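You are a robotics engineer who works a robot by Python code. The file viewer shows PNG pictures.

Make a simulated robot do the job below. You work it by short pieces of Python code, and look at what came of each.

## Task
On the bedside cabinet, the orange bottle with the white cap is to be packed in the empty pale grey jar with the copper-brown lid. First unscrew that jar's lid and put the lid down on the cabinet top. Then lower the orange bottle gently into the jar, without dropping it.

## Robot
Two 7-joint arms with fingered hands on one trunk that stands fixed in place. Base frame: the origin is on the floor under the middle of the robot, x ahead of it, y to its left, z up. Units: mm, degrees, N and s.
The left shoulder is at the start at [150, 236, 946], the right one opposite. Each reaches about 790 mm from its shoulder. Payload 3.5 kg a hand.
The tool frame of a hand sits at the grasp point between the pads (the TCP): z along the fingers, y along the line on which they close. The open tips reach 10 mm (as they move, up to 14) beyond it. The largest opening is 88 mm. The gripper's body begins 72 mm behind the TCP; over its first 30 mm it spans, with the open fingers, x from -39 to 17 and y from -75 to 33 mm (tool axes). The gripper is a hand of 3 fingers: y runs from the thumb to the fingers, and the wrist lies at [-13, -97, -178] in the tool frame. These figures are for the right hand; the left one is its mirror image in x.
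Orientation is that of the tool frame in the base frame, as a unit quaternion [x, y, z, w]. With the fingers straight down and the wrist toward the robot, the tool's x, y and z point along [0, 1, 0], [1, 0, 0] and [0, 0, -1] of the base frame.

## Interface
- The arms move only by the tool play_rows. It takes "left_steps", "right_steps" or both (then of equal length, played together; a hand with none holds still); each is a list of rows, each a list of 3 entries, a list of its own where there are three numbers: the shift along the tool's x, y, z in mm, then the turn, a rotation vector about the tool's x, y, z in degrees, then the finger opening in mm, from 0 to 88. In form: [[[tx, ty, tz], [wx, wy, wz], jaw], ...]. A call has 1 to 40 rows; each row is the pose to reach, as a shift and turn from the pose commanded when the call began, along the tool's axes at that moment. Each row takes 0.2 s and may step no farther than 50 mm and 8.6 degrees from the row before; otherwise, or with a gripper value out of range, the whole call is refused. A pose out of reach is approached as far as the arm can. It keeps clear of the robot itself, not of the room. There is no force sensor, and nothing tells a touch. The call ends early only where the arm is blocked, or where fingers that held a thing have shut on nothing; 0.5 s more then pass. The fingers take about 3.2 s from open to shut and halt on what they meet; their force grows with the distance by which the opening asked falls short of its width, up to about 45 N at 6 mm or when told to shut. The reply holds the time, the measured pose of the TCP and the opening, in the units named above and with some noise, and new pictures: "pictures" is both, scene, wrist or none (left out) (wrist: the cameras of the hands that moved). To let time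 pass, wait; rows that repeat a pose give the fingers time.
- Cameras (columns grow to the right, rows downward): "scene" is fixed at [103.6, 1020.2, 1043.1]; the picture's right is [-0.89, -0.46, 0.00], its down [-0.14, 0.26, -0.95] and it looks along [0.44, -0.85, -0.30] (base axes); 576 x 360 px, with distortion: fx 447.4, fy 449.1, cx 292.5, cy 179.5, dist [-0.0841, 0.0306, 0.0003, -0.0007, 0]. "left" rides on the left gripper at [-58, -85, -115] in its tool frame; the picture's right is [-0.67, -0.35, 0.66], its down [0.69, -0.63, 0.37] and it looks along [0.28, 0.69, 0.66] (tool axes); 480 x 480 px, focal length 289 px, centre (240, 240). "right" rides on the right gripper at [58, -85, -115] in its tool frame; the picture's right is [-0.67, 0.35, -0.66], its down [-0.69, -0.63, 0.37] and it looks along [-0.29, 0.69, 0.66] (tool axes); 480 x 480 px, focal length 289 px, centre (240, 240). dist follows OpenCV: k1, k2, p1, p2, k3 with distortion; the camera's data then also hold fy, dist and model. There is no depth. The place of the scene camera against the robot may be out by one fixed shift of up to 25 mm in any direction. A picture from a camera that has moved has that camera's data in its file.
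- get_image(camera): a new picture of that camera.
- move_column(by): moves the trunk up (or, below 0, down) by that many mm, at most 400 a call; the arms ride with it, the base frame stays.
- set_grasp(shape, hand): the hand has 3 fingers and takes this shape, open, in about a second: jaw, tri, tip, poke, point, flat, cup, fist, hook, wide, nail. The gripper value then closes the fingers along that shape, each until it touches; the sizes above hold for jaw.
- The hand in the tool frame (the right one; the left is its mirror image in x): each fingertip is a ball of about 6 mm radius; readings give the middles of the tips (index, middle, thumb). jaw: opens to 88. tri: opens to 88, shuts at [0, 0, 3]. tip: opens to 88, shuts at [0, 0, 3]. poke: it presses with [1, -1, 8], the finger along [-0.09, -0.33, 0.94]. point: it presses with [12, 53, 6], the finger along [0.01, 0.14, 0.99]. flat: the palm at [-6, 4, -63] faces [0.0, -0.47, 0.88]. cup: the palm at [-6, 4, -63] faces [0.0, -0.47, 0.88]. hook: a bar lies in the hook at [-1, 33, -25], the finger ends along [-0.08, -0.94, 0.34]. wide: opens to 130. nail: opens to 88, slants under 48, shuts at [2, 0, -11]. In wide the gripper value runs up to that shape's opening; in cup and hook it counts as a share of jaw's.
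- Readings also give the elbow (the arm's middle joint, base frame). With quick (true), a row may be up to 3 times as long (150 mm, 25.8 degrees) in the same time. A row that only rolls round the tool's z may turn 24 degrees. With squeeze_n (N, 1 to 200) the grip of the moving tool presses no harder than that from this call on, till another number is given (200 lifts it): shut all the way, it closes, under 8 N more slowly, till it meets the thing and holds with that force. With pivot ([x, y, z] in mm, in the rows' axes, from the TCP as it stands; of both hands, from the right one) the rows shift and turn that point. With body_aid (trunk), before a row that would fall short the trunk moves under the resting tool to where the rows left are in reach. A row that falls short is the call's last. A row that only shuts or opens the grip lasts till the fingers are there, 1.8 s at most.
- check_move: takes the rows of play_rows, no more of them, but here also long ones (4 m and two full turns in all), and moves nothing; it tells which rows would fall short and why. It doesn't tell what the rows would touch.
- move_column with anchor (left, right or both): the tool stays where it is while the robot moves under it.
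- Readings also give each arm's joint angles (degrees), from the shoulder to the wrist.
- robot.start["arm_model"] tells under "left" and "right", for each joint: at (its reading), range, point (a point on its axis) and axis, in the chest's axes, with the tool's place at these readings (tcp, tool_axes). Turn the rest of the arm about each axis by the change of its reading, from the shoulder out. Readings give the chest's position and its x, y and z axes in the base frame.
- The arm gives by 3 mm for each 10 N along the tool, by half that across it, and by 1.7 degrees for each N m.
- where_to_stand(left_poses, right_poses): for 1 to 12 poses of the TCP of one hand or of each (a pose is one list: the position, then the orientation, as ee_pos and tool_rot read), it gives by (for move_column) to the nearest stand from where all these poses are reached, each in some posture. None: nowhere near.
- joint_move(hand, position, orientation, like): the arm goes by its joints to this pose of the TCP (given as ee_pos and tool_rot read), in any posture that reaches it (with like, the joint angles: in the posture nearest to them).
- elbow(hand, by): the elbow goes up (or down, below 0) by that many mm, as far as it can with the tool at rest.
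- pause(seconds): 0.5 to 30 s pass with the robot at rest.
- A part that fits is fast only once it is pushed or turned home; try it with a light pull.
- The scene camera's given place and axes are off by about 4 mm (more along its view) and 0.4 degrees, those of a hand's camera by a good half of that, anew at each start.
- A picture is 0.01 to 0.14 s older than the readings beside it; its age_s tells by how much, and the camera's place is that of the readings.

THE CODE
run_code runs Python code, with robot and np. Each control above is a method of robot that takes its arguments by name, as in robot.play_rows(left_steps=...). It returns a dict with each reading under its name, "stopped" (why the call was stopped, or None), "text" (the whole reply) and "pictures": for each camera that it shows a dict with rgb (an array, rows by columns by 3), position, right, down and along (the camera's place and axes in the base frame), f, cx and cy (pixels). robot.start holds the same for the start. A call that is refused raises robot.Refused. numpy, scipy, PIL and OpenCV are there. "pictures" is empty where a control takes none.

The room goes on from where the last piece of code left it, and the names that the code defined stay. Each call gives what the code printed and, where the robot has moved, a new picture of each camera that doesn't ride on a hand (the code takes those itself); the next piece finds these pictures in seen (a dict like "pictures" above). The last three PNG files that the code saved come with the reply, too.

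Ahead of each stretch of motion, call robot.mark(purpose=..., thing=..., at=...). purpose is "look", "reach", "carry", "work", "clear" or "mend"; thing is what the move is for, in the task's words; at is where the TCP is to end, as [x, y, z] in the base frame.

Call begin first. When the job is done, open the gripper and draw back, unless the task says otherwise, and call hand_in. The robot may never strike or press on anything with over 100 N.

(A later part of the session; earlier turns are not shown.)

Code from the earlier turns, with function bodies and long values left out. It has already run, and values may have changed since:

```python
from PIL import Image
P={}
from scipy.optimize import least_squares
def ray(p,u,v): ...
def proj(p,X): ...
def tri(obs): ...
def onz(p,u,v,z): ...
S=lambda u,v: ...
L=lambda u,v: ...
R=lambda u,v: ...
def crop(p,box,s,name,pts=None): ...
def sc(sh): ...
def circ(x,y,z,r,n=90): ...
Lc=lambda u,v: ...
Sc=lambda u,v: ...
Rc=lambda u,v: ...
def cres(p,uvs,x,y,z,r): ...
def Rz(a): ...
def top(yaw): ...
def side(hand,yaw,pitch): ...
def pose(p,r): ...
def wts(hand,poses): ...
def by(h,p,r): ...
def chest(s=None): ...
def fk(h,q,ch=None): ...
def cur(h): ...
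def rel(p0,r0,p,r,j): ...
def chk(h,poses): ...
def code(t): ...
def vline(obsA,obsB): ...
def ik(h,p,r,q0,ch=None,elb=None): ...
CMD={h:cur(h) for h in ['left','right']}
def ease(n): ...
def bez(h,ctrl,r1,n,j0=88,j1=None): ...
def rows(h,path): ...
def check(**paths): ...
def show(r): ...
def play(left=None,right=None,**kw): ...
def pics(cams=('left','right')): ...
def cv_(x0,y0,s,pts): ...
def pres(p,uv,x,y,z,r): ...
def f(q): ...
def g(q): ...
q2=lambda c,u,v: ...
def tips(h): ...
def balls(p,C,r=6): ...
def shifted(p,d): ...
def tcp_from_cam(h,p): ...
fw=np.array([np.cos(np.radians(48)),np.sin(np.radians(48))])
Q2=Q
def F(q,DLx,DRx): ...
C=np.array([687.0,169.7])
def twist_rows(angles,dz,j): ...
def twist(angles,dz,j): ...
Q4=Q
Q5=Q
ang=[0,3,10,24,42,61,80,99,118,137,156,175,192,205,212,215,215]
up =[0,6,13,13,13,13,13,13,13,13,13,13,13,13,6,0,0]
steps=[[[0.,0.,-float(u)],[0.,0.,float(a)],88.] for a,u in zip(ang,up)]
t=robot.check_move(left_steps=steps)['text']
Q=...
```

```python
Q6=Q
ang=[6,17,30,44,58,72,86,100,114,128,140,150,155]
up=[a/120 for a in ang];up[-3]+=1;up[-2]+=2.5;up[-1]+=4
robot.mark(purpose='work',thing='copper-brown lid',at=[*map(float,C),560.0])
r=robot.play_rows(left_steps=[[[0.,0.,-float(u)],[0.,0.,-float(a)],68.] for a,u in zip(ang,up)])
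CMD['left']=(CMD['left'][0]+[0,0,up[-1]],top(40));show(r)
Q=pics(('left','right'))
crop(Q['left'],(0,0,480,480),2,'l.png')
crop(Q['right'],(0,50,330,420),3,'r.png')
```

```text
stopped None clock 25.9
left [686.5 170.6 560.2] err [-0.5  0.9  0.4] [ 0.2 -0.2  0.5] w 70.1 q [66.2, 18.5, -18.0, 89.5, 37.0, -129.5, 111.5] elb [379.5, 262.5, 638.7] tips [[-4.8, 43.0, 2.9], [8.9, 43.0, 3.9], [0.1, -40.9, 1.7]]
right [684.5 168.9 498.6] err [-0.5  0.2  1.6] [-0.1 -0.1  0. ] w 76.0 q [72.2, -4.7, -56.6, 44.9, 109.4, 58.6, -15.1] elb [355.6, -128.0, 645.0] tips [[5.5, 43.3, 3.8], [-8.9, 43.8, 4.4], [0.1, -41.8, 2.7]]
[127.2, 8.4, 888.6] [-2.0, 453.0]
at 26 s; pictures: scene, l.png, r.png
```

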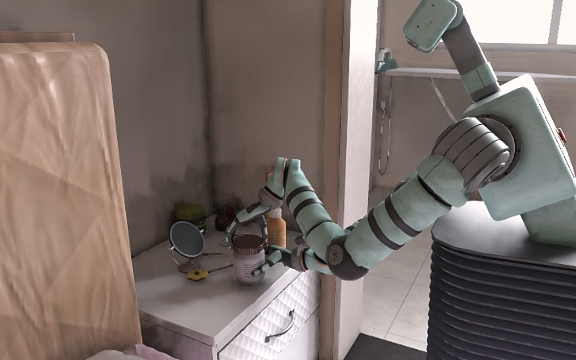

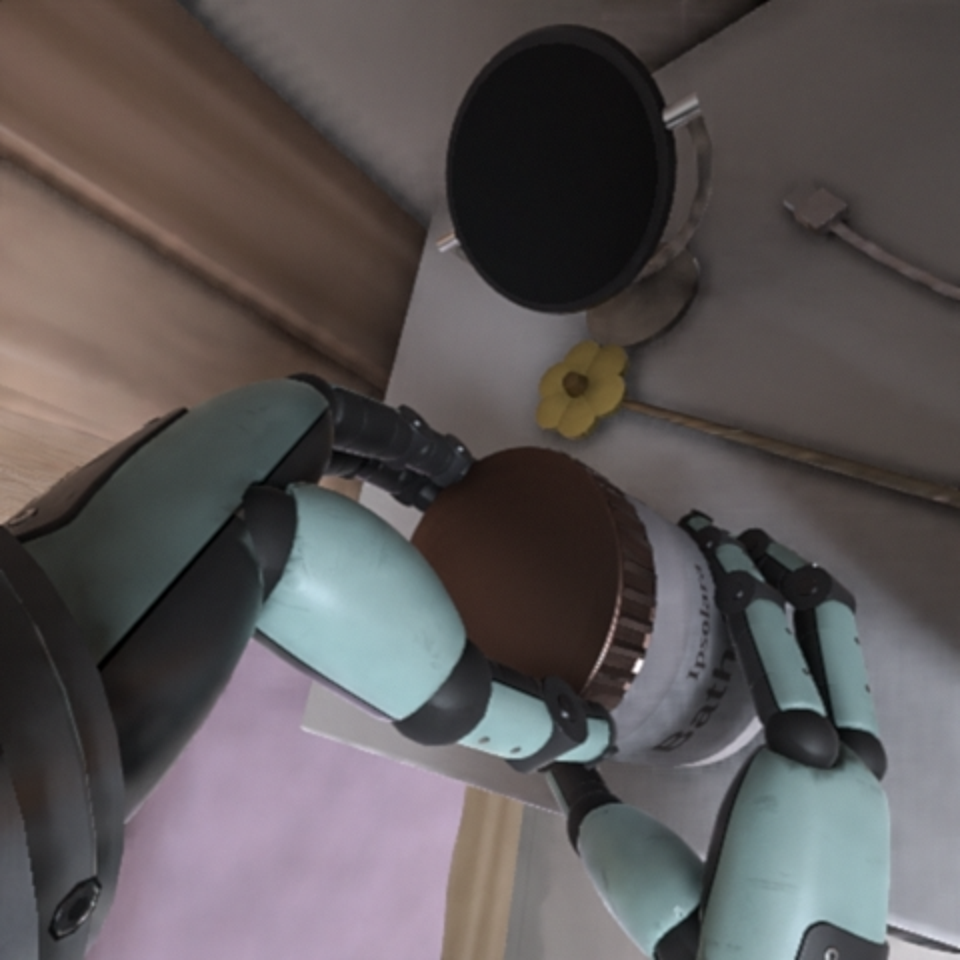

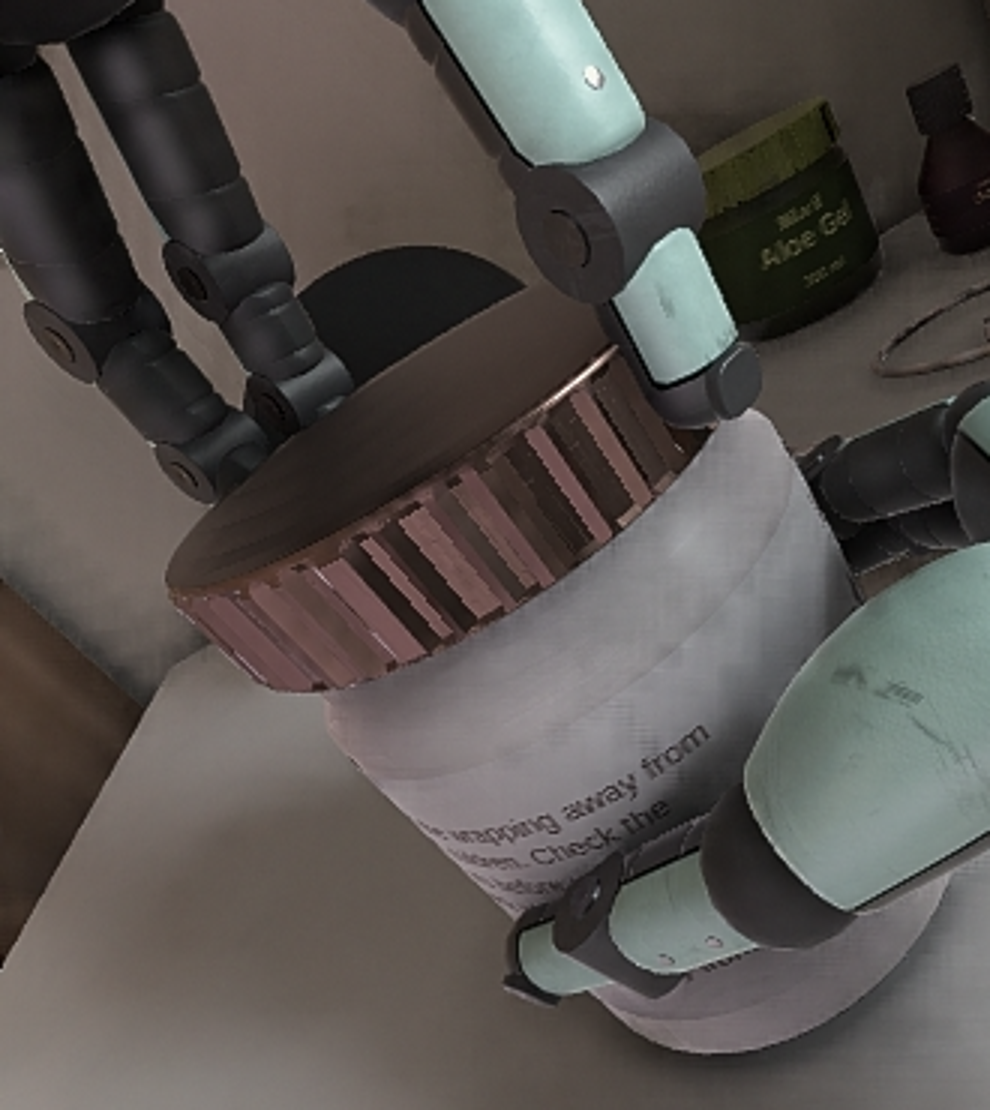

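```python
Q7=Q
o2=lambda p,u,v:(p,u/2-.5,v/2-.5)
print('corner',tri([o2(Q5['left'],443,368),o2(Q7['left'],302,727),L(668,673),S(425,985)]))
print('plug',tri([o2(Q7['left'],821,208),L(727,343),R(220,218)]))
print('plug2',tri([o2(Q2['left'],345,788),L(829,289),R(288,341),o2(Q2['right'],663,318)]))
print('flower',tri([o2(Q7['left'],575,382),o2(Q5['left'],903,320),o2(Q4['left'],401,794),L(689,435),R(36,110)]))
print('bed',tri([o2(Q5['left'],490,165),L(545,640)]))
for z in [455,458,461,464,467]:
    print(z,[onz(*o2(*a),z)[0].round(1) for a in [(Q2['left'],960,574),(Q2['left'],750,518),(Q7['left'],302,727),(Q7['left'],560,812),(Q7['left'],960,922),(Q5['left'],608,958),(Q5['left'],443,368),(Q2['right'],872,832),(Q2['right'],680,960),(P['right'],0,462),(P['left'],960,447)]],
     [onz(*o2(*a),z)[1].round(1) for a in [(Q5['left'],830,3),(Q5['left'],443,368),(Q7['left'],302,727),(Q7['left'],430,222),(Q2['right'],0,742),(Q2['right'],112,545),(P['left'],668,673)]])
pl=[(np.array([*C,z]),top(40),68) for z in (566,576,588)]
sv=CMD['left'];CMD['left']=(pl[-1][0],pl[-1][1])
pl+=bez('left',[[690,200,612],[700,305,612],[700,305,484]],top(5),11,68);CMD['left']=sv
for p,_,_ in pl: print(p)
check(left=pl)
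```

```text
corner (array([623.2, 406. , 459. ]), [array([-2.3,  1.1]), array([-0.4,  0.8]), array([-0.1, -2. ]), array([-1.1,  1.5])])
plug (array([878.9, 118.2, 460.9]), [array([-2.8, -1. ]), array([0.5, 0.4]), array([0.7, 0.9])])
plug2 (array([832.5,  12.5, 464.9]), [array([-1.4, -0.6]), array([ 1.2, -0.3]), array([ 0.2, -0.9]), array([-1.3,  2.7])])
flower (array([811.7, 224.2, 473.4]), [array([-0.6,  0.7]), array([-1.9,  0.4]), array([0.3, 1.7]), array([-0.1, -0.4]), array([1.9, 1.2])])
bed (array([726.2, 503.4, 485.4]), [array([-0. ,  0.4]), array([-0.2, -0.1])])
455 [np.float64(621.8), np.float64(621.0), np.float64(623.4), np.float64(622.8), np.float64(627.2), np.float64(621.9), np.float64(624.7), np.float64(609.2), np.float64(610.2), np.float64(620.8), np.float64(621.0)] [np.float64(412.4), np.float64(410.1), np.float64(411.9), np.float64(416.3), np.float64(421.0), np.float64(423.5), np.float64(409.4)]
458 [np.float64(622.5), np.float64(621.7), np.float64(623.9), np.float64(623.3), np.float64(627.6), np.float64(623.9), np.float64(626.6), np.float64(608.1), np.float64(609.0), np.float64(619.7), np.float64(619.9)] [np.float64(407.9), np.float64(405.7), np.float64(407.3), np.float64(411.6), np.float64(414.9), np.float64(417.3), np.float64(408.6)]
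461 [np.float64(623.1), np.float64(622.4), np.float64(624.4), np.float64(623.8), np.float64(628.1), np.float64(625.8), np.float64(628.5), np.float64(606.9), np.float64(607.9), np.float64(618.6), np.float64(618.7)] [np.float64(403.5), np.float64(401.3), np.float64(402.7), np.float64(406.9), np.float64(408.8), np.float64(411.2), np.float64(407.7)]
464 [np.float64(623.8), np.float64(623.1), np.float64(624.9), np.float64(624.3), np.float64(628.5), np.float64(627.8), np.float64(630.4), np.float64(605.8), np.float64(606.7), np.float64(617.6), np.float64(617.6)] [np.float64(399.0), np.float64(396.9), np.float64(398.0), np.float64(402.3), np.float64(402.7), np.float64(405.1), np.float64(406.8)]
467 [np.float64(624.5), np.float64(623.8), np.float64(625.4), np.float64(624.8), np.float64(628.9), np.float64(629.7), np.float64(632.3), np.float64(604.7), np.float64(605.6), np.float64(616.5), np.float64(616.5)] [np.float64(394.6), np.float64(392.5), np.float64(393.4), np.float64(397.6), np.float64(396.6), np.float64(398.9), np.float64(405.9)]
[687.  169.7 566. ]
[687.  169.7 576. ]
[687.  169.7 588. ]
[687.6 175.4 591.8]
[688.5 185.  595.9]
[689.9 199.1 599.3]
[691.6 217.3 600.2]
[693.6 238.1 596.8]
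[695.6 259.  587.7]
[697.4 277.5 572.3]
[698.7 291.4 551.6]
[699.5 300.  527.8]
[699.9 304.1 504.2]
[700. 305. 484.]
every row is in reach
left fingertips at the last pose, as now bent (base frame): [[743.0, 305.0, 482.0], [742.0, 319.0, 482.0], [659.0, 303.0, 483.0]]
at 26 s; pictures: scene
```

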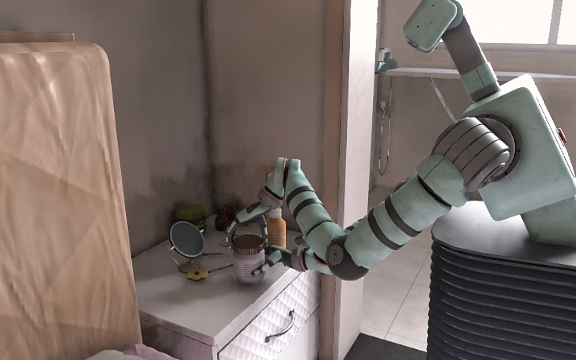

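```python
robot.mark(purpose='carry',thing='copper-brown lid',at=[700,305,471])
pl[-1]=(np.array([700,305,489.]),top(5),68);pl.append((np.array([700,305,481.]),top(5),68))
r=play(left=pl)
Q8=Q=pics(('left','right','scene'))
crop(Q['left'],(0,0,480,480),2,'l.png')
crop(Q['right'],(0,50,330,480),3,'r.png')
crop(Q['scene'],(160,220,290,340),8,'s.png')
```

```text
stopped None clock 29.4
left [700.5 306.3 483. ] err [0.5 1.3 2. ] [ 0.5  0.  -0.1] w 72.2 q [53.3, 42.7, -16.7, 84.5, 45.3, -74.6, 52.8] elb [327.8, 396.9, 657.0] tips [[-6.0, 44.0, 2.1], [10.4, 43.0, 3.0], [0.1, -40.9, 1.7]]
right [684.  168.7 498.3] err [-1.   0.   1.3] [ 0.  -0.1 -0.1] w 76.1 q [72.1, -4.5, -56.5, 45.0, 109.4, 58.6, -14.8] elb [353.6, -130.3, 644.4] tips [[5.0, 43.5, 3.2], [-10.0, 43.2, 4.0], [0.1, -41.8, 2.7]]
[127.2, 9.0, 888.8] [-2.0, 453.0]
at 29 s; pictures: scene, l.png, r.png, s.png
```

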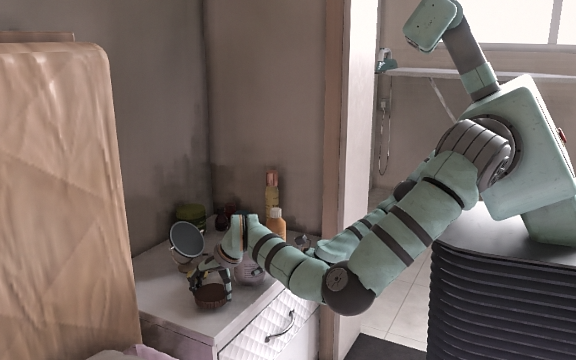

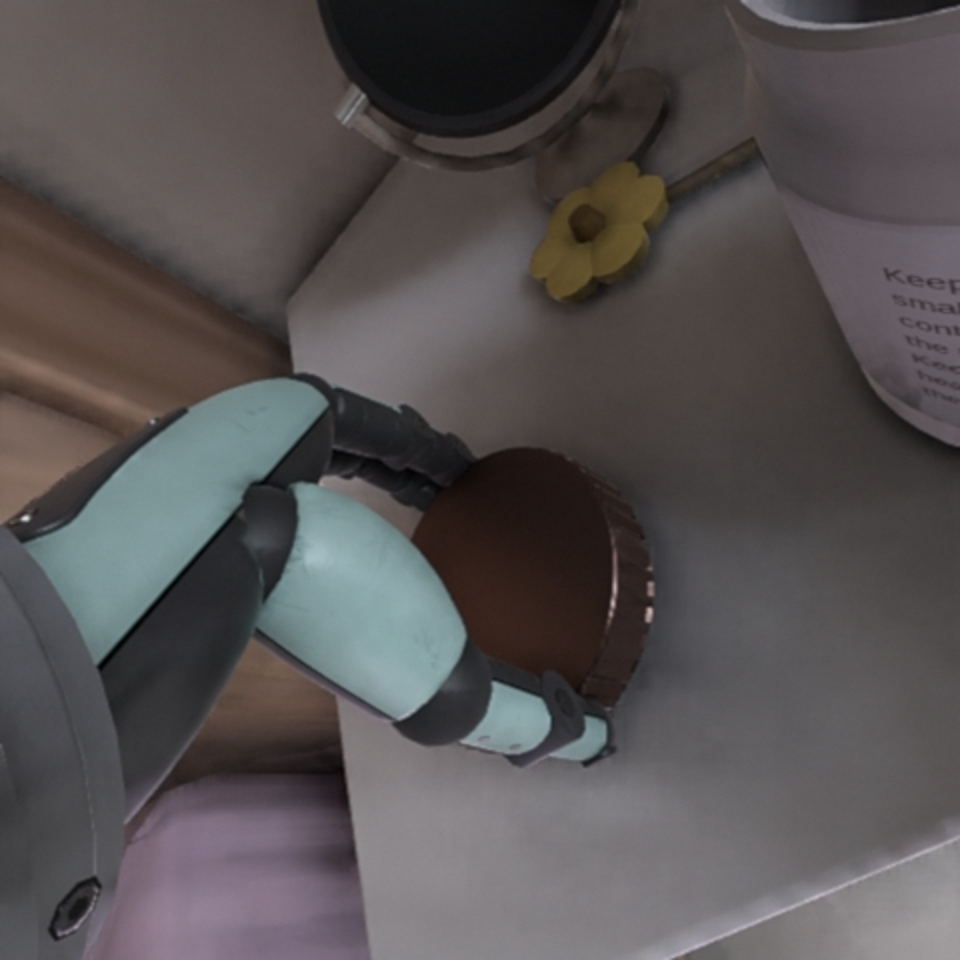

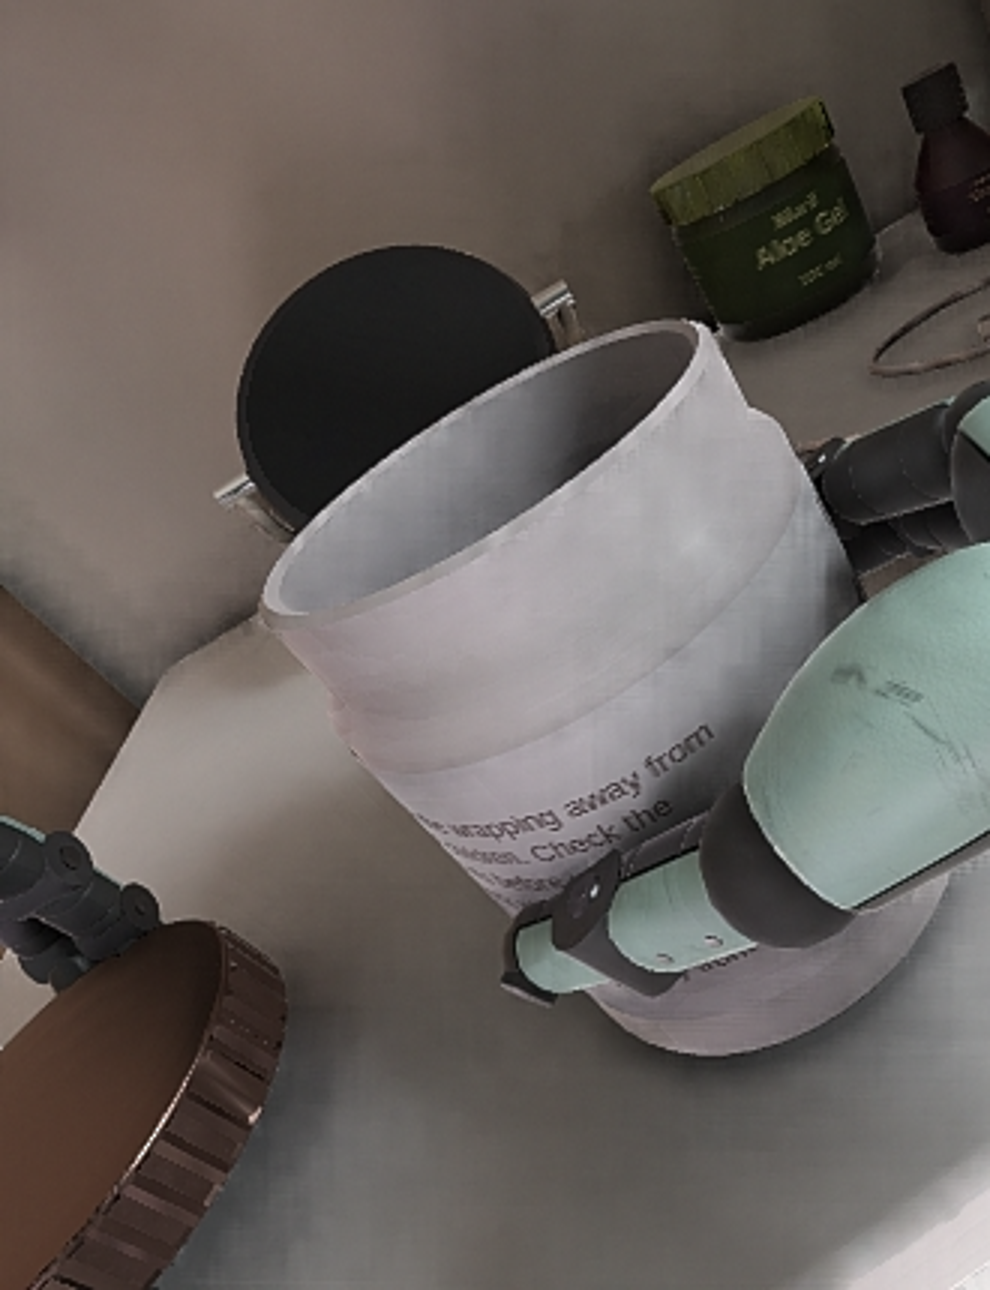

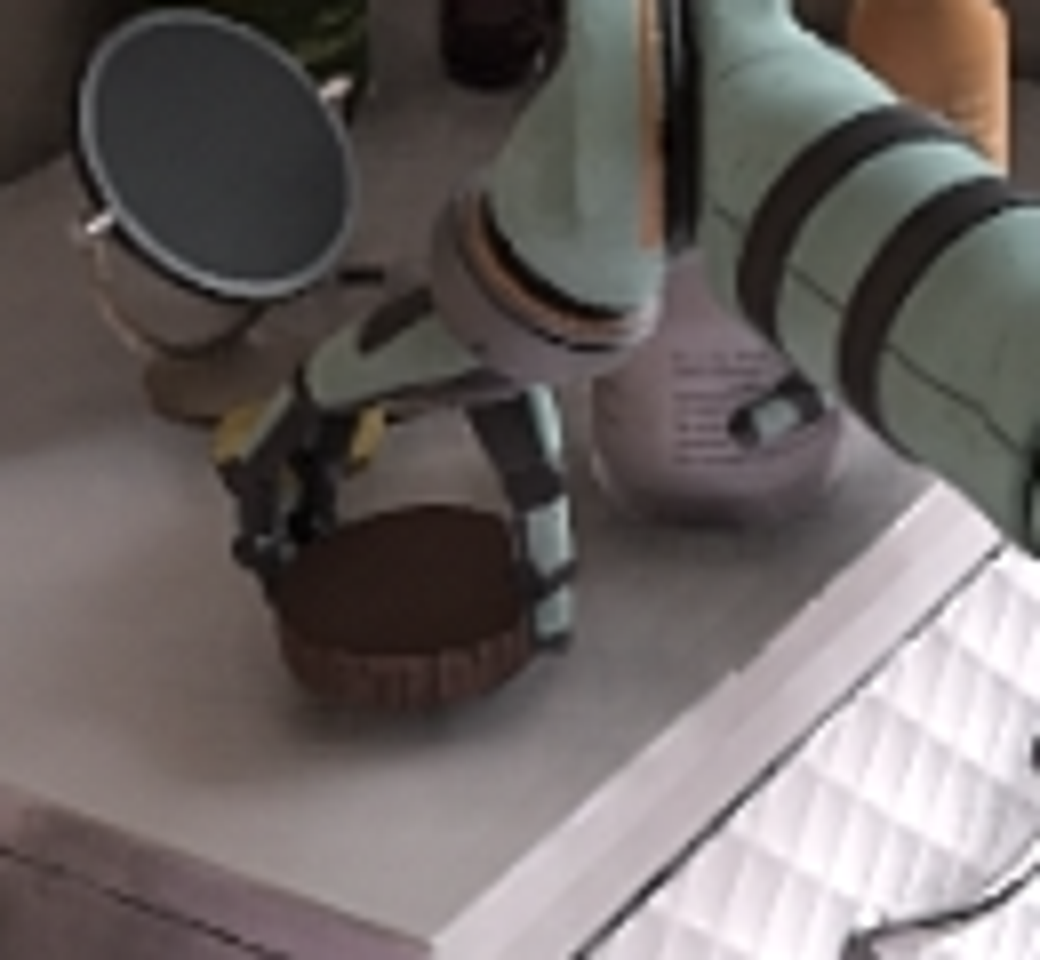

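```python
lt=cv_(0,50,3,[(0,1048),(80,980),(150,933),(200,920),(222,945),(212,1020),(165,1120),(100,1215),(30,1288)])
lb=cv_(0,50,3,[(286,1000),(280,1060),(250,1145),(200,1230),(152,1288)])
o=least_squares(lambda q:np.r_[pres(Q['right'],lt,q[0],q[1],q[2],39.2),pres(Q['right'],lb,q[0],q[1],q[3],39.2)],[700,305,488,472]);print('lid',o.x,np.std(o.fun))
ri=cv_(0,50,3,[(277,595),(310,545),(380,475),(480,405),(580,355),(660,332),(695,345),(660,405),(570,482),(460,555),(370,598),(305,615)])
o=least_squares(lambda q:pres(Q['right'],ri,*C,q[0],q[1]),[555,33]);print('mouth',o.x,np.std(o.fun))
robot.mark(purpose='carry',thing='copper-brown lid',at=[700,305,469.5])
r=play(left=[(np.array([700,305,z]),top(5),68) for z in (477.5,474,471.5,469.5)])
Q=pics(('left','right','scene'))
print(tcp_from_cam('left',Q['left']))
def pair(A,Bb,box,s,name):
    a=[np.array(Image.fromarray(x['rgb']).crop(box).resize(((box[2]-box[0])*s,(box[3]-box[1])*s),Image.BICUBIC)) for x in (A,Bb)]
    Image.fromarray(np.hstack(a)).save(name)
pair(Q8['left'],Q['left'],(190,195,350,400),3,'l.png')
pair(Q8['right'],Q['right'],(0,300,140,480),4,'r.png')
crop(Q['scene'],(160,220,290,340),8,'s.png')
```

```text
lid [699.3 305.  493.1 476.3] 0.9044256965174213
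mouth [556.4  34.2] 2.0488807425757933
stopped None clock 30.7
left [700.8 305.7 470. ] err [0.8 0.7 0.5] [0.5 0.  0.1] w 72.2 q [52.9, 42.1, -17.2, 82.8, 43.8, -72.2, 51.9] elb [329.4, 396.1, 658.6] tips [[-4.4, 42.9, 3.6], [10.3, 44.3, 2.9], [0.1, -40.9, 1.7]]
right [684.  168.7 498.3] err [-1.   0.   1.3] [ 0.  -0.1 -0.1] w 76.1 q [72.1, -4.5, -56.5, 45.0, 109.4, 58.6, -14.8] elb [353.6, -130.3, 644.4] tips [[5.0, 43.5, 3.2], [-10.0, 43.2, 4.0], [0.1, -41.8, 2.7]]
[127.2, 9.0, 888.9] [-2.0, 453.0]
[699.4 306.2 468.6]
at 31 s; pictures: scene, l.png, r.png, s.png
```

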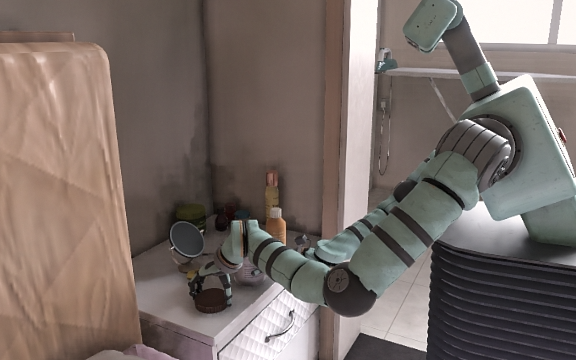

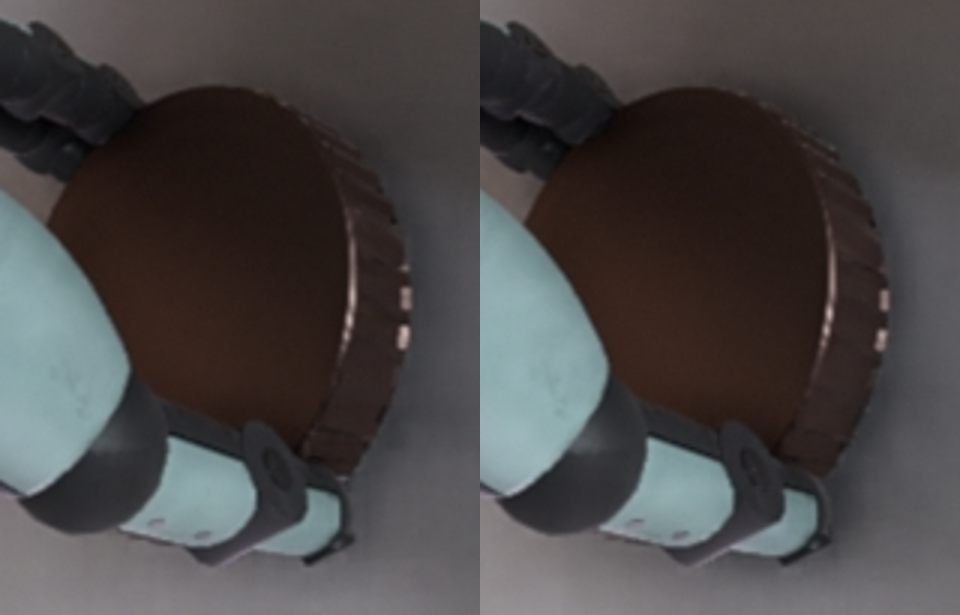

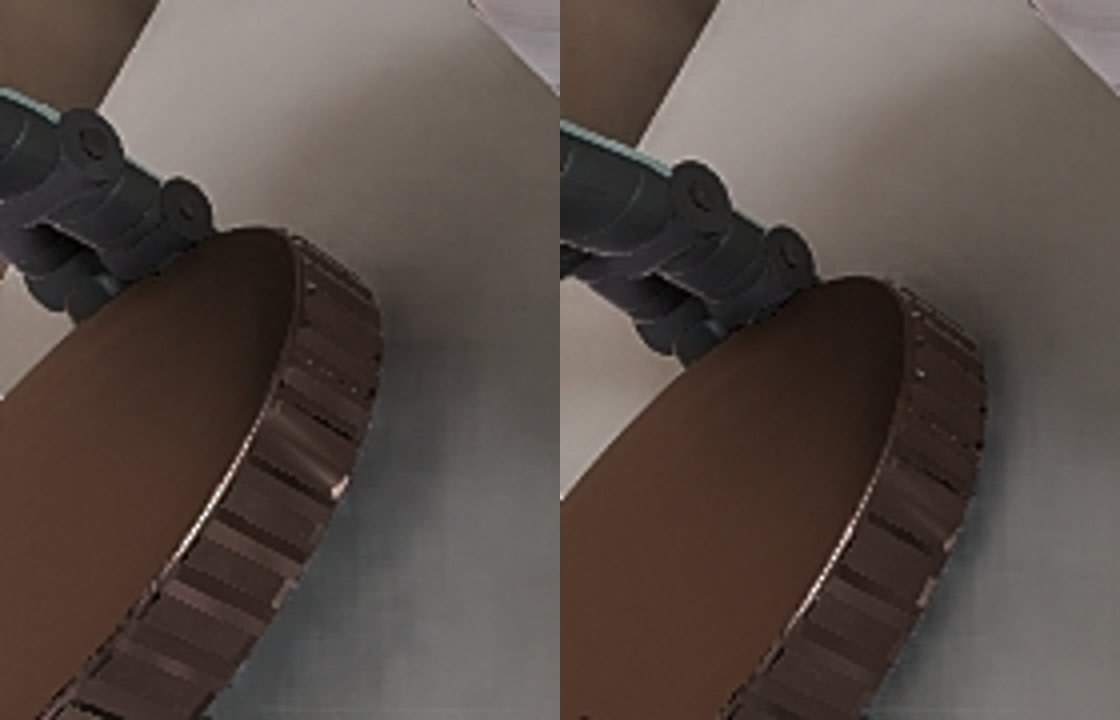

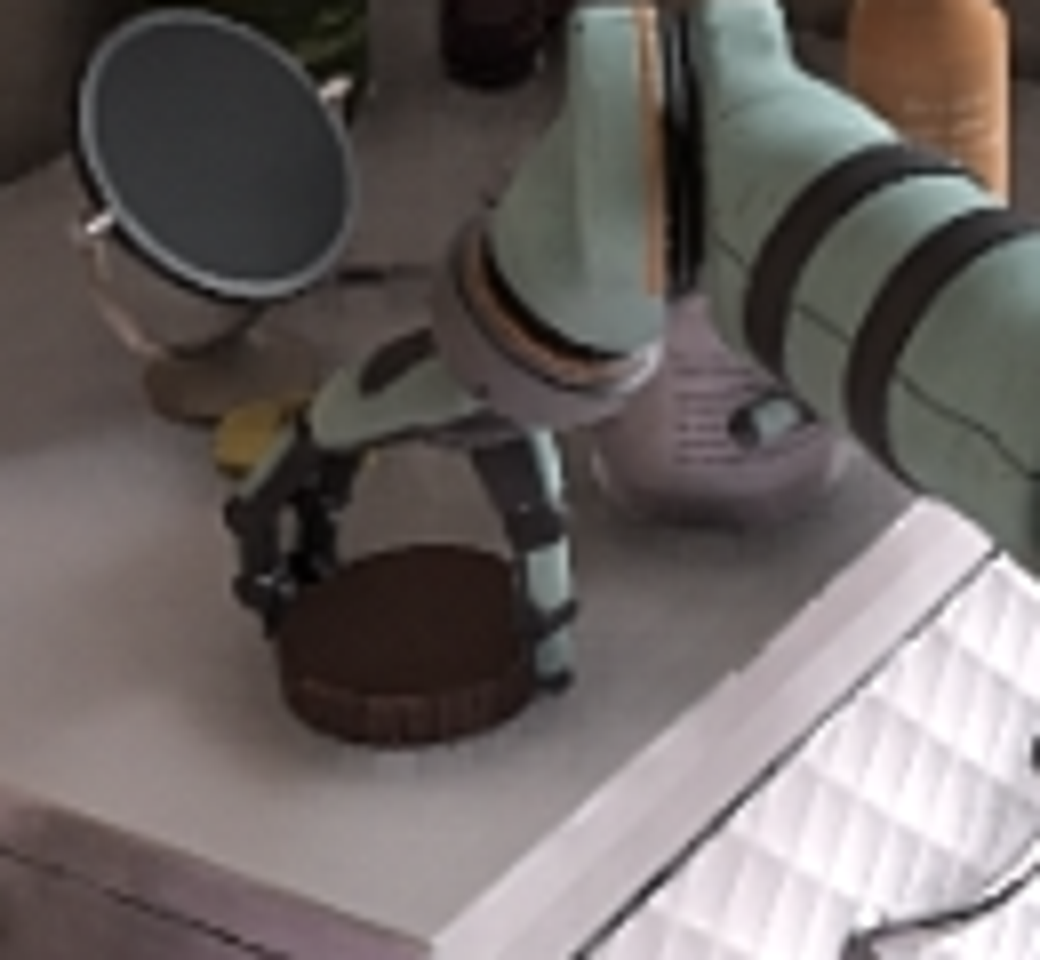

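```python
Q9=Q
robot.mark(purpose='clear',thing='copper-brown lid',at=[700,305,469.5])
r=play(left=[(*CMD['left'],88)])
Q10=pics(('right',))
pl=[(np.array([700,305,z]),top(5),88) for z in (477,494)]
sv=CMD['left'];CMD['left']=(pl[-1][0],pl[-1][1])
pl2=bez('left',[[700,305,690],[683,39,700],[683,39,630]],top(-30),13,88,56);CMD['left']=sv
pl+=pl2
print(np.array([p for p,_,_ in pl]))
t=robot.check_move(left_steps=rows('left',pl+[(np.array(p),top(-30),56) for p in ([683,39,599],[683,39,715],[687,170,715],[687,170,600])]))['text'];print(t)
if 'every row' in t:
    robot.mark(purpose='reach',thing='orange bottle with the white cap',at=[683,39,600])
    r=play(left=pl)
Q11=Q=pics(('left','right','scene'))
crop(Q['left'],(180,180,440,440),4,'l.png',np.vstack([circ(683,39,607,15),circ(683,39,587,15)]))
crop(Q['right'],(0,0,480,480),2,'r.png')
pair(Q9['right'],Q['right'],(0,300,140,480),4,'r2.png')
```

```text
stopped None clock 32.3
left [700.8 305.6 470. ] err [0.8 0.6 0.5] [0.5 0.  0.1] w 80.3 q [52.9, 42.1, -17.2, 82.8, 43.8, -72.1, 51.9] elb [329.4, 396.1, 658.6] tips [[-5.4, 50.2, 1.5], [10.2, 50.3, 3.1], [0.0, -50.0, 0.4]]
right [684.  168.7 498.2] err [-1.   0.   1.2] [ 0.  -0.1 -0.1] w 76.0 q [72.1, -4.5, -56.5, 45.0, 109.4, 58.6, -14.8] elb [353.6, -130.3, 644.4] tips [[5.0, 43.5, 3.2], [-9.3, 43.1, 3.9], [0.1, -41.8, 2.7]]
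[127.2, 9.0, 888.8] [-2.0, 453.0]
[[700.  305.  477. ]
 [700.  305.  494. ]
 [699.9 303.4 519.7]
 [699.5 296.7 550. ]
 [698.6 282.7 581.7]
 [697.1 259.8 611.6]
 [695.1 228.7 636.8]
 [692.8 191.6 655.4]
 [690.2 152.4 666.2]
 [687.9 115.3 669.6]
 [685.9  84.2 666.6]
 [684.4  61.3 659.2]
 [683.5  47.3 649.4]
 [683.1  40.6 639.1]
 [683.   39.  630. ]]
every row is in reach
left fingertips at the last pose, as now bent (base frame): [[728.0, 141.0, 598.0], [735.0, 154.0, 597.0], [644.0, 195.0, 599.0]]
stopped None clock 35.8
left [683.6  37.7 628.8] err [ 0.6 -1.3 -1.2] [0.1 0.1 0.4] w 55.8 q [78.7, 29.3, -31.0, 92.5, 65.4, -98.4, 52.2] elb [430.2, 291.6, 706.3] tips [[-5.1, 33.9, 4.1], [9.9, 34.1, 3.0], [-0.4, -35.1, 3.6]]
right [684.1 168.8 498.1] err [-0.9  0.1  1.1] [ 0.  -0.1 -0.1] w 75.9 q [72.1, -4.6, -56.5, 44.9, 109.4, 58.6, -14.8] elb [354.8, -126.1, 643.3] tips [[6.2, 43.7, 3.5], [-9.3, 43.1, 3.9], [1.5, -42.0, 3.2]]
[127.5, 8.6, 888.8] [-2.0, 453.0]
at 36 s; pictures: scene, l.png, r.png, r2.png
```

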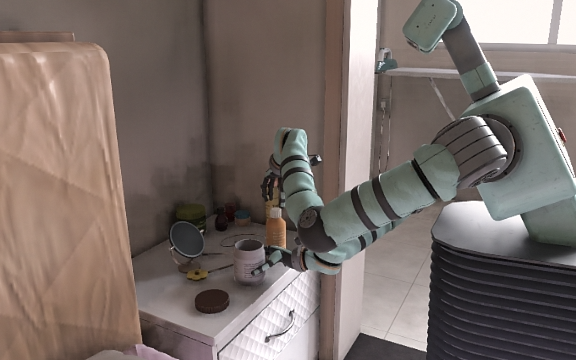

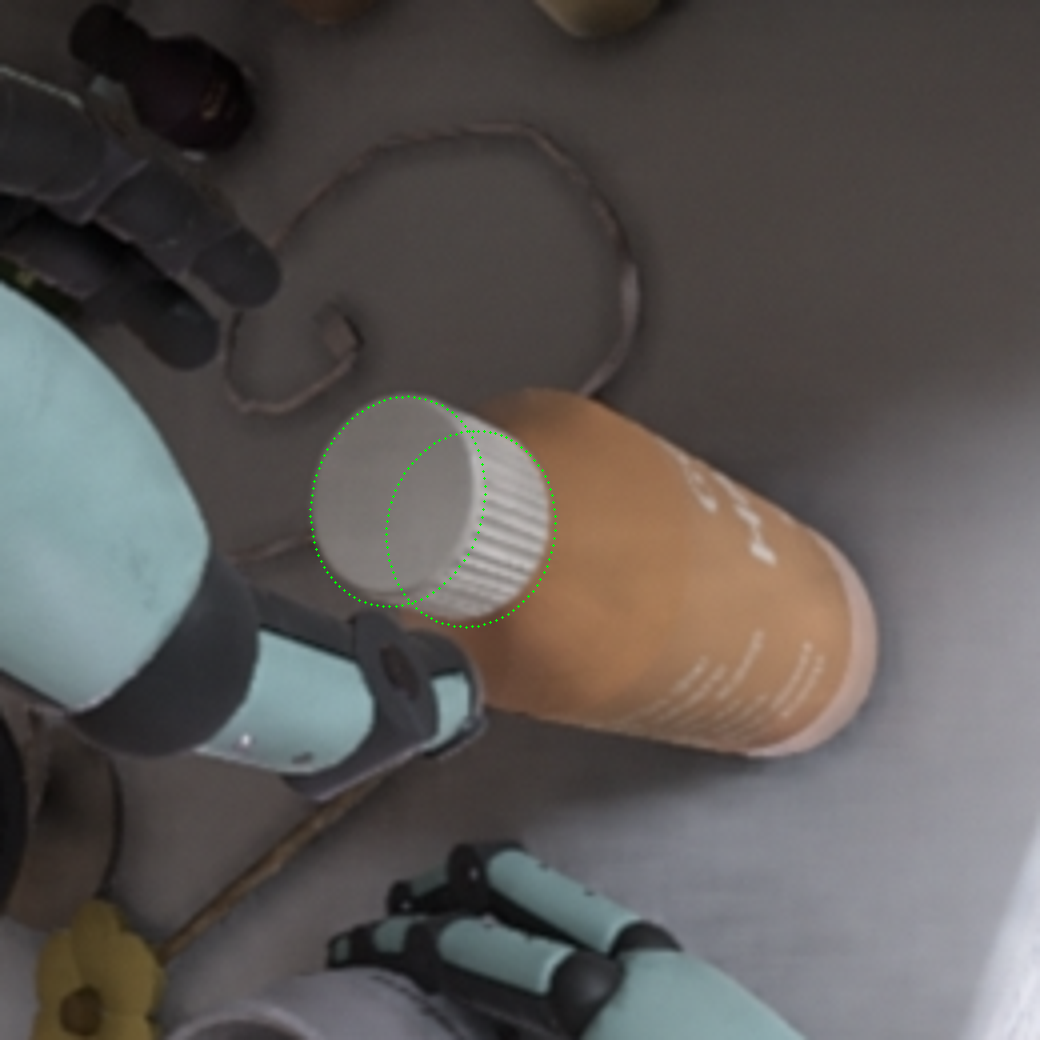

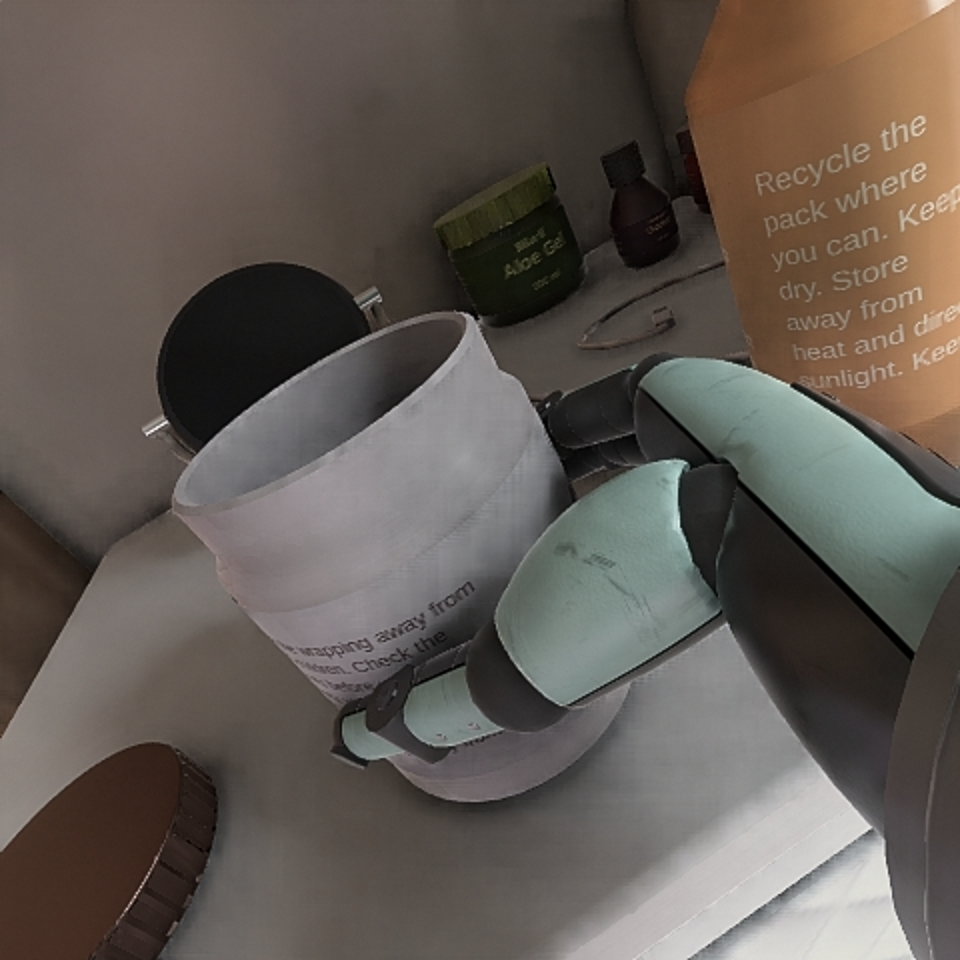

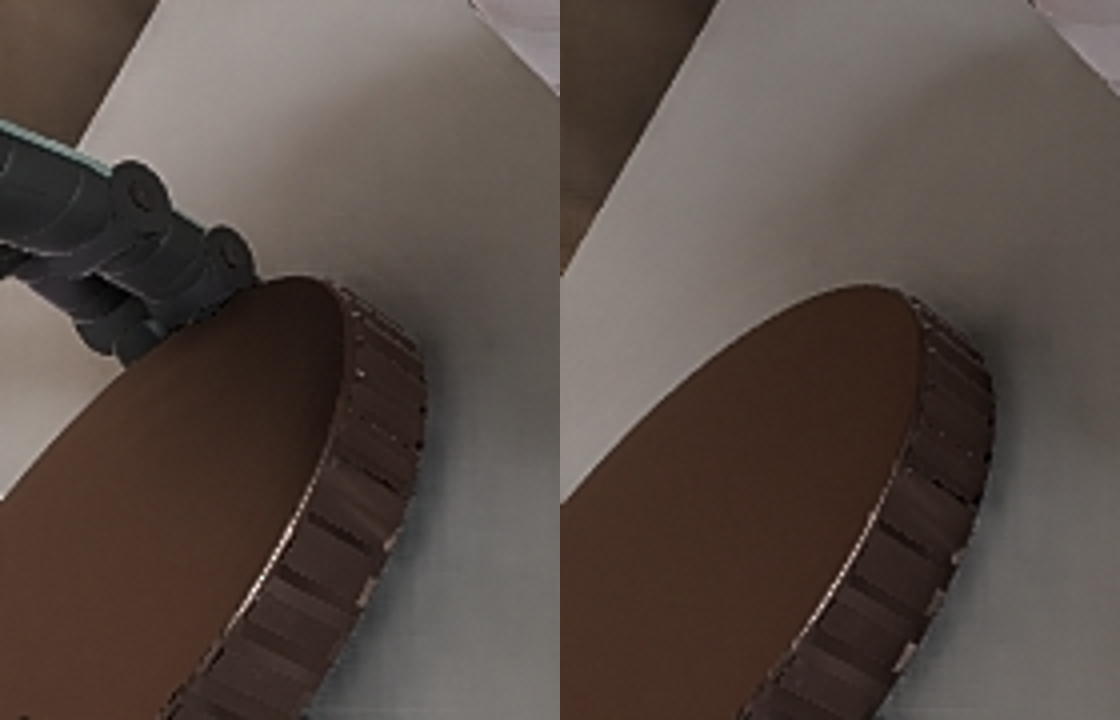

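```python
ct=cv_(180,180,4,[(310,510),(325,450),(360,410),(410,393),(455,410),(480,470),(470,540),(430,585),(380,597),(330,570)])
cb=cv_(180,180,4,[(520,450),(548,510),(535,575),(495,610),(455,621)])
o=least_squares(lambda q:np.r_[pres(Q['left'],ct,q[0],q[1],607.5,q[2]),pres(Q['left'],cb,q[0],q[1],q[3],q[2])],[683,39,15,587]);print(o.x,np.std(o.fun),tcp_from_cam('left',Q['left']))
BC=o.x[:2]
G=np.array([*(BC-top(-30).apply([1.0,0,0])[:2]),600.5]);print(G)
robot.mark(purpose='clear',thing='pale grey jar',at=[585,112,530])
r=play(right=[(*CMD['right'],88)])
pr=bez('right',[[*(np.array([684.5,168.5])-35*fw),503],[585,112,530]],side('right',48,20),9)
pl=bez('left',[[*G[:2],615],G],top(-30),9,56,44)
t=robot.check_move(left_steps=rows('left',pl),right_steps=rows('right',pr))['text'];print(t)
if 'every row' in t:
    robot.mark(purpose='reach',thing='orange bottle with the white cap',at=[float(v) for v in G])
    r=play(left=pl,right=pr)
Q12=Q=pics(('left','right','scene'))
crop(Q['left'],(120,140,460,480),3,'l.png',np.vstack([circ(*BC,607.5,14.5),circ(*BC,587,14.5)]))
crop(Q['right'],(40,0,400,400),3,'r.png')
```

```text
[683.1  38.4  14.7 588.5] 0.3862505116513973 [683.4  37.8 629.5]
[682.6  37.6 600.5]
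stopped None clock 37.1
left [683.4  38.1 629.2] err [ 0.4 -0.9 -0.8] [0.1 0.1 0.4] w 55.8 q [78.7, 29.4, -30.9, 92.6, 65.4, -98.4, 52.3] elb [428.7, 290.9, 704.8] tips [[-5.1, 33.9, 4.1], [9.9, 34.1, 3.0], [-0.4, -35.1, 3.6]]
right [684.  168.8 498.2] err [-1.   0.1  1.2] [ 0.  -0.1 -0.1] w 85.2 q [72.1, -4.6, -56.5, 44.9, 109.4, 58.6, -14.8] elb [354.8, -126.1, 643.3] tips [[6.8, 50.3, 1.9], [-8.8, 49.5, 3.6], [0.0, -50.4, 0.9]]
[127.4, 8.5, 888.8] [-2.0, 453.0]
every row is in reach
left fingertips at the last pose, as now bent (base frame): [[710.0, 17.0, 597.0], [717.0, 30.0, 597.0], [653.0, 56.0, 597.0]]
right fingertips at the last pose, as now bent (base frame): [[625.0, 81.0, 535.0], [621.0, 78.0, 521.0], [548.0, 145.0, 530.0]]
stopped None clock 39.4
left [683.9  36.8 600.7] err [ 1.3 -0.8  0.2] [0.1 0.1 0.4] w 44.7 q [76.2, 28.6, -32.0, 90.8, 61.4, -93.5, 49.5] elb [420.8, 294.7, 689.8] tips [[-4.3, 27.8, 3.2], [9.2, 27.7, 2.6], [0.8, -29.1, 2.4]]
right [587.1 109.1 528.1] err [ 2.1 -2.9 -1.9] [-0.2  0.1 -0.1] w 85.2 q [56.1, 11.8, -61.7, 89.8, 110.7, 79.9, -43.6] elb [310.4, -232.6, 593.6] tips [[6.8, 50.3, 1.9], [-8.8, 49.5, 3.6], [0.0, -50.4, 0.9]]
[127.5, 7.0, 886.4] [-2.0, 453.0]
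at 39 s; pictures: scene, l.png, r.png
```

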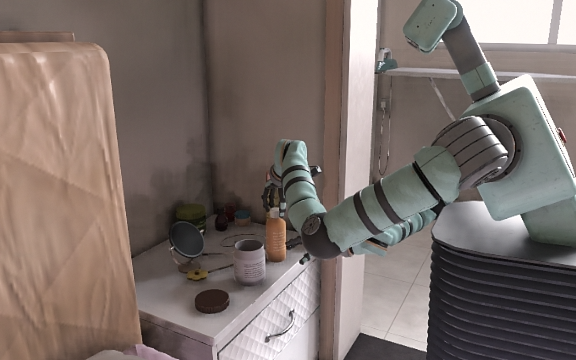

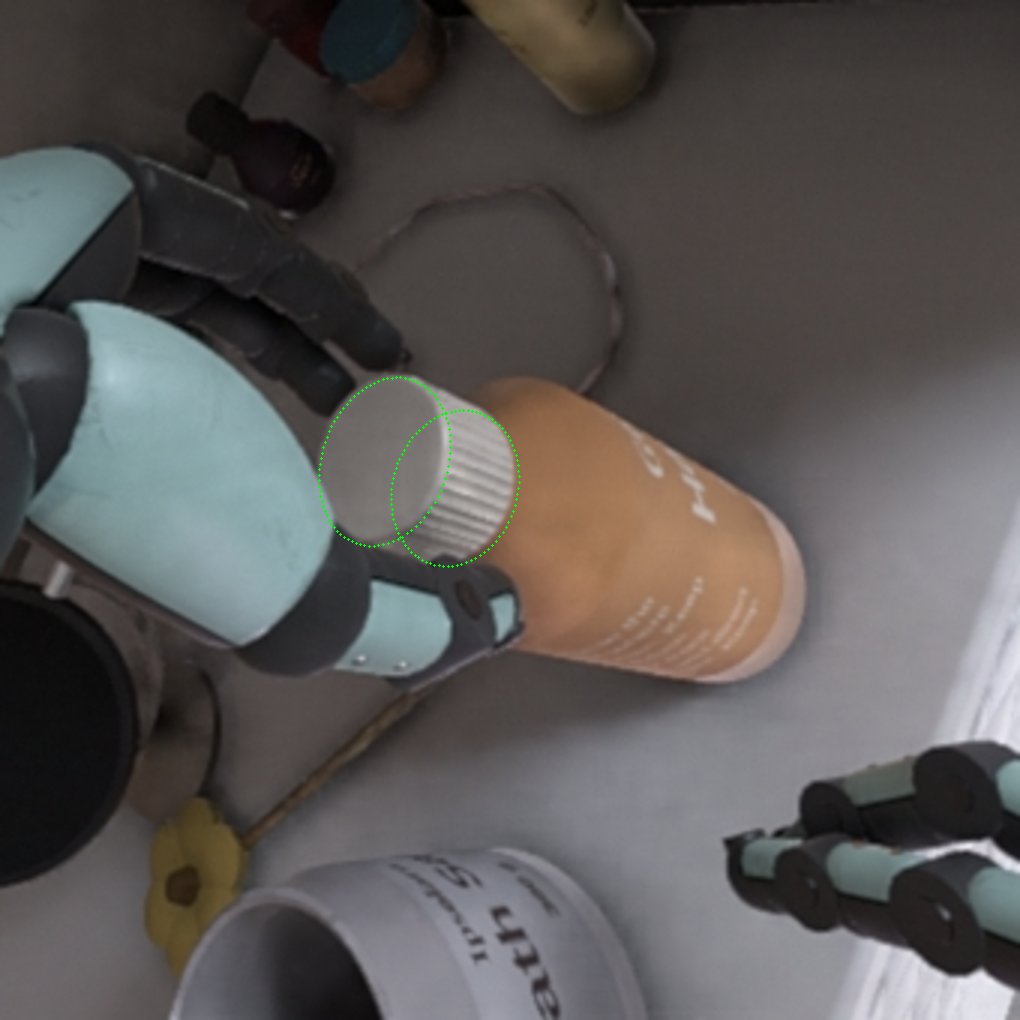

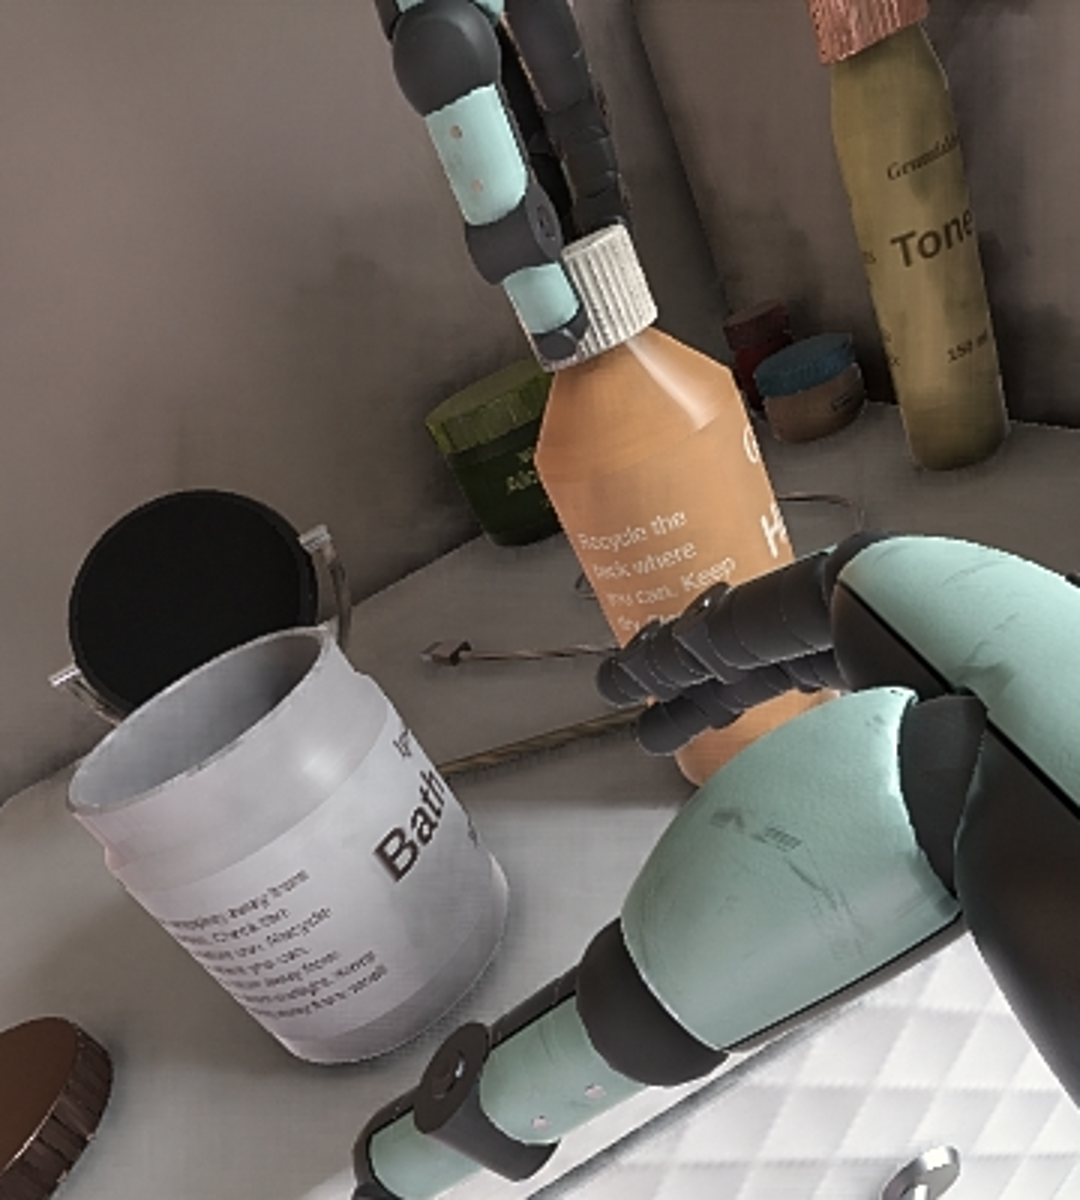

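```python
robot.mark(purpose='reach',thing='orange bottle with the white cap',at=[float(v) for v in G])
r=play(left=[(*CMD['left'],18)],squeeze_n=28)
Q13=Q=pics(('left','right','scene'))
pair(Q12['right'],Q['right'],(195,50,335,280),4,'r2.png')
crop(Q['left'],(120,140,460,480),3,'l.png',np.vstack([circ(*C,555,33),circ(*C,461,39)]))
crop(Q['right'],(50,195,230,365),6,'r.png',np.vstack([circ(*C,555,33),circ(*C,461,39)]))
crop(Q['scene'],(220,195,310,295),10,'s.png',np.vstack([circ(*C,555,33),circ(*C,461,39)]))
import os
Image.open('r2.png').save('r2.png')
```

```text
stopped None clock 40.7
left [683.9  36.7 600.4] err [ 1.3 -0.9 -0.1] [0.1 0.1 0.4] w 22.3 q [76.2, 28.6, -32.1, 90.9, 61.4, -93.5, 49.5] elb [420.8, 294.7, 689.8] tips [[-1.6, 17.3, 2.9], [9.9, 15.8, 1.8], [-3.1, -17.0, 2.1]]
right [587.3 109.2 528.1] err [ 2.3 -2.8 -1.9] [-0.   0.  -0.1] w 85.2 q [56.1, 11.8, -61.6, 89.8, 110.6, 79.9, -43.5] elb [310.4, -232.6, 593.6] tips [[6.8, 50.3, 1.9], [-8.8, 49.5, 3.6], [0.0, -50.4, 0.9]]
[127.7, 7.0, 886.4] [-2.0, 453.0]
at 41 s; pictures: scene, r.png, s.png, r2.png
```

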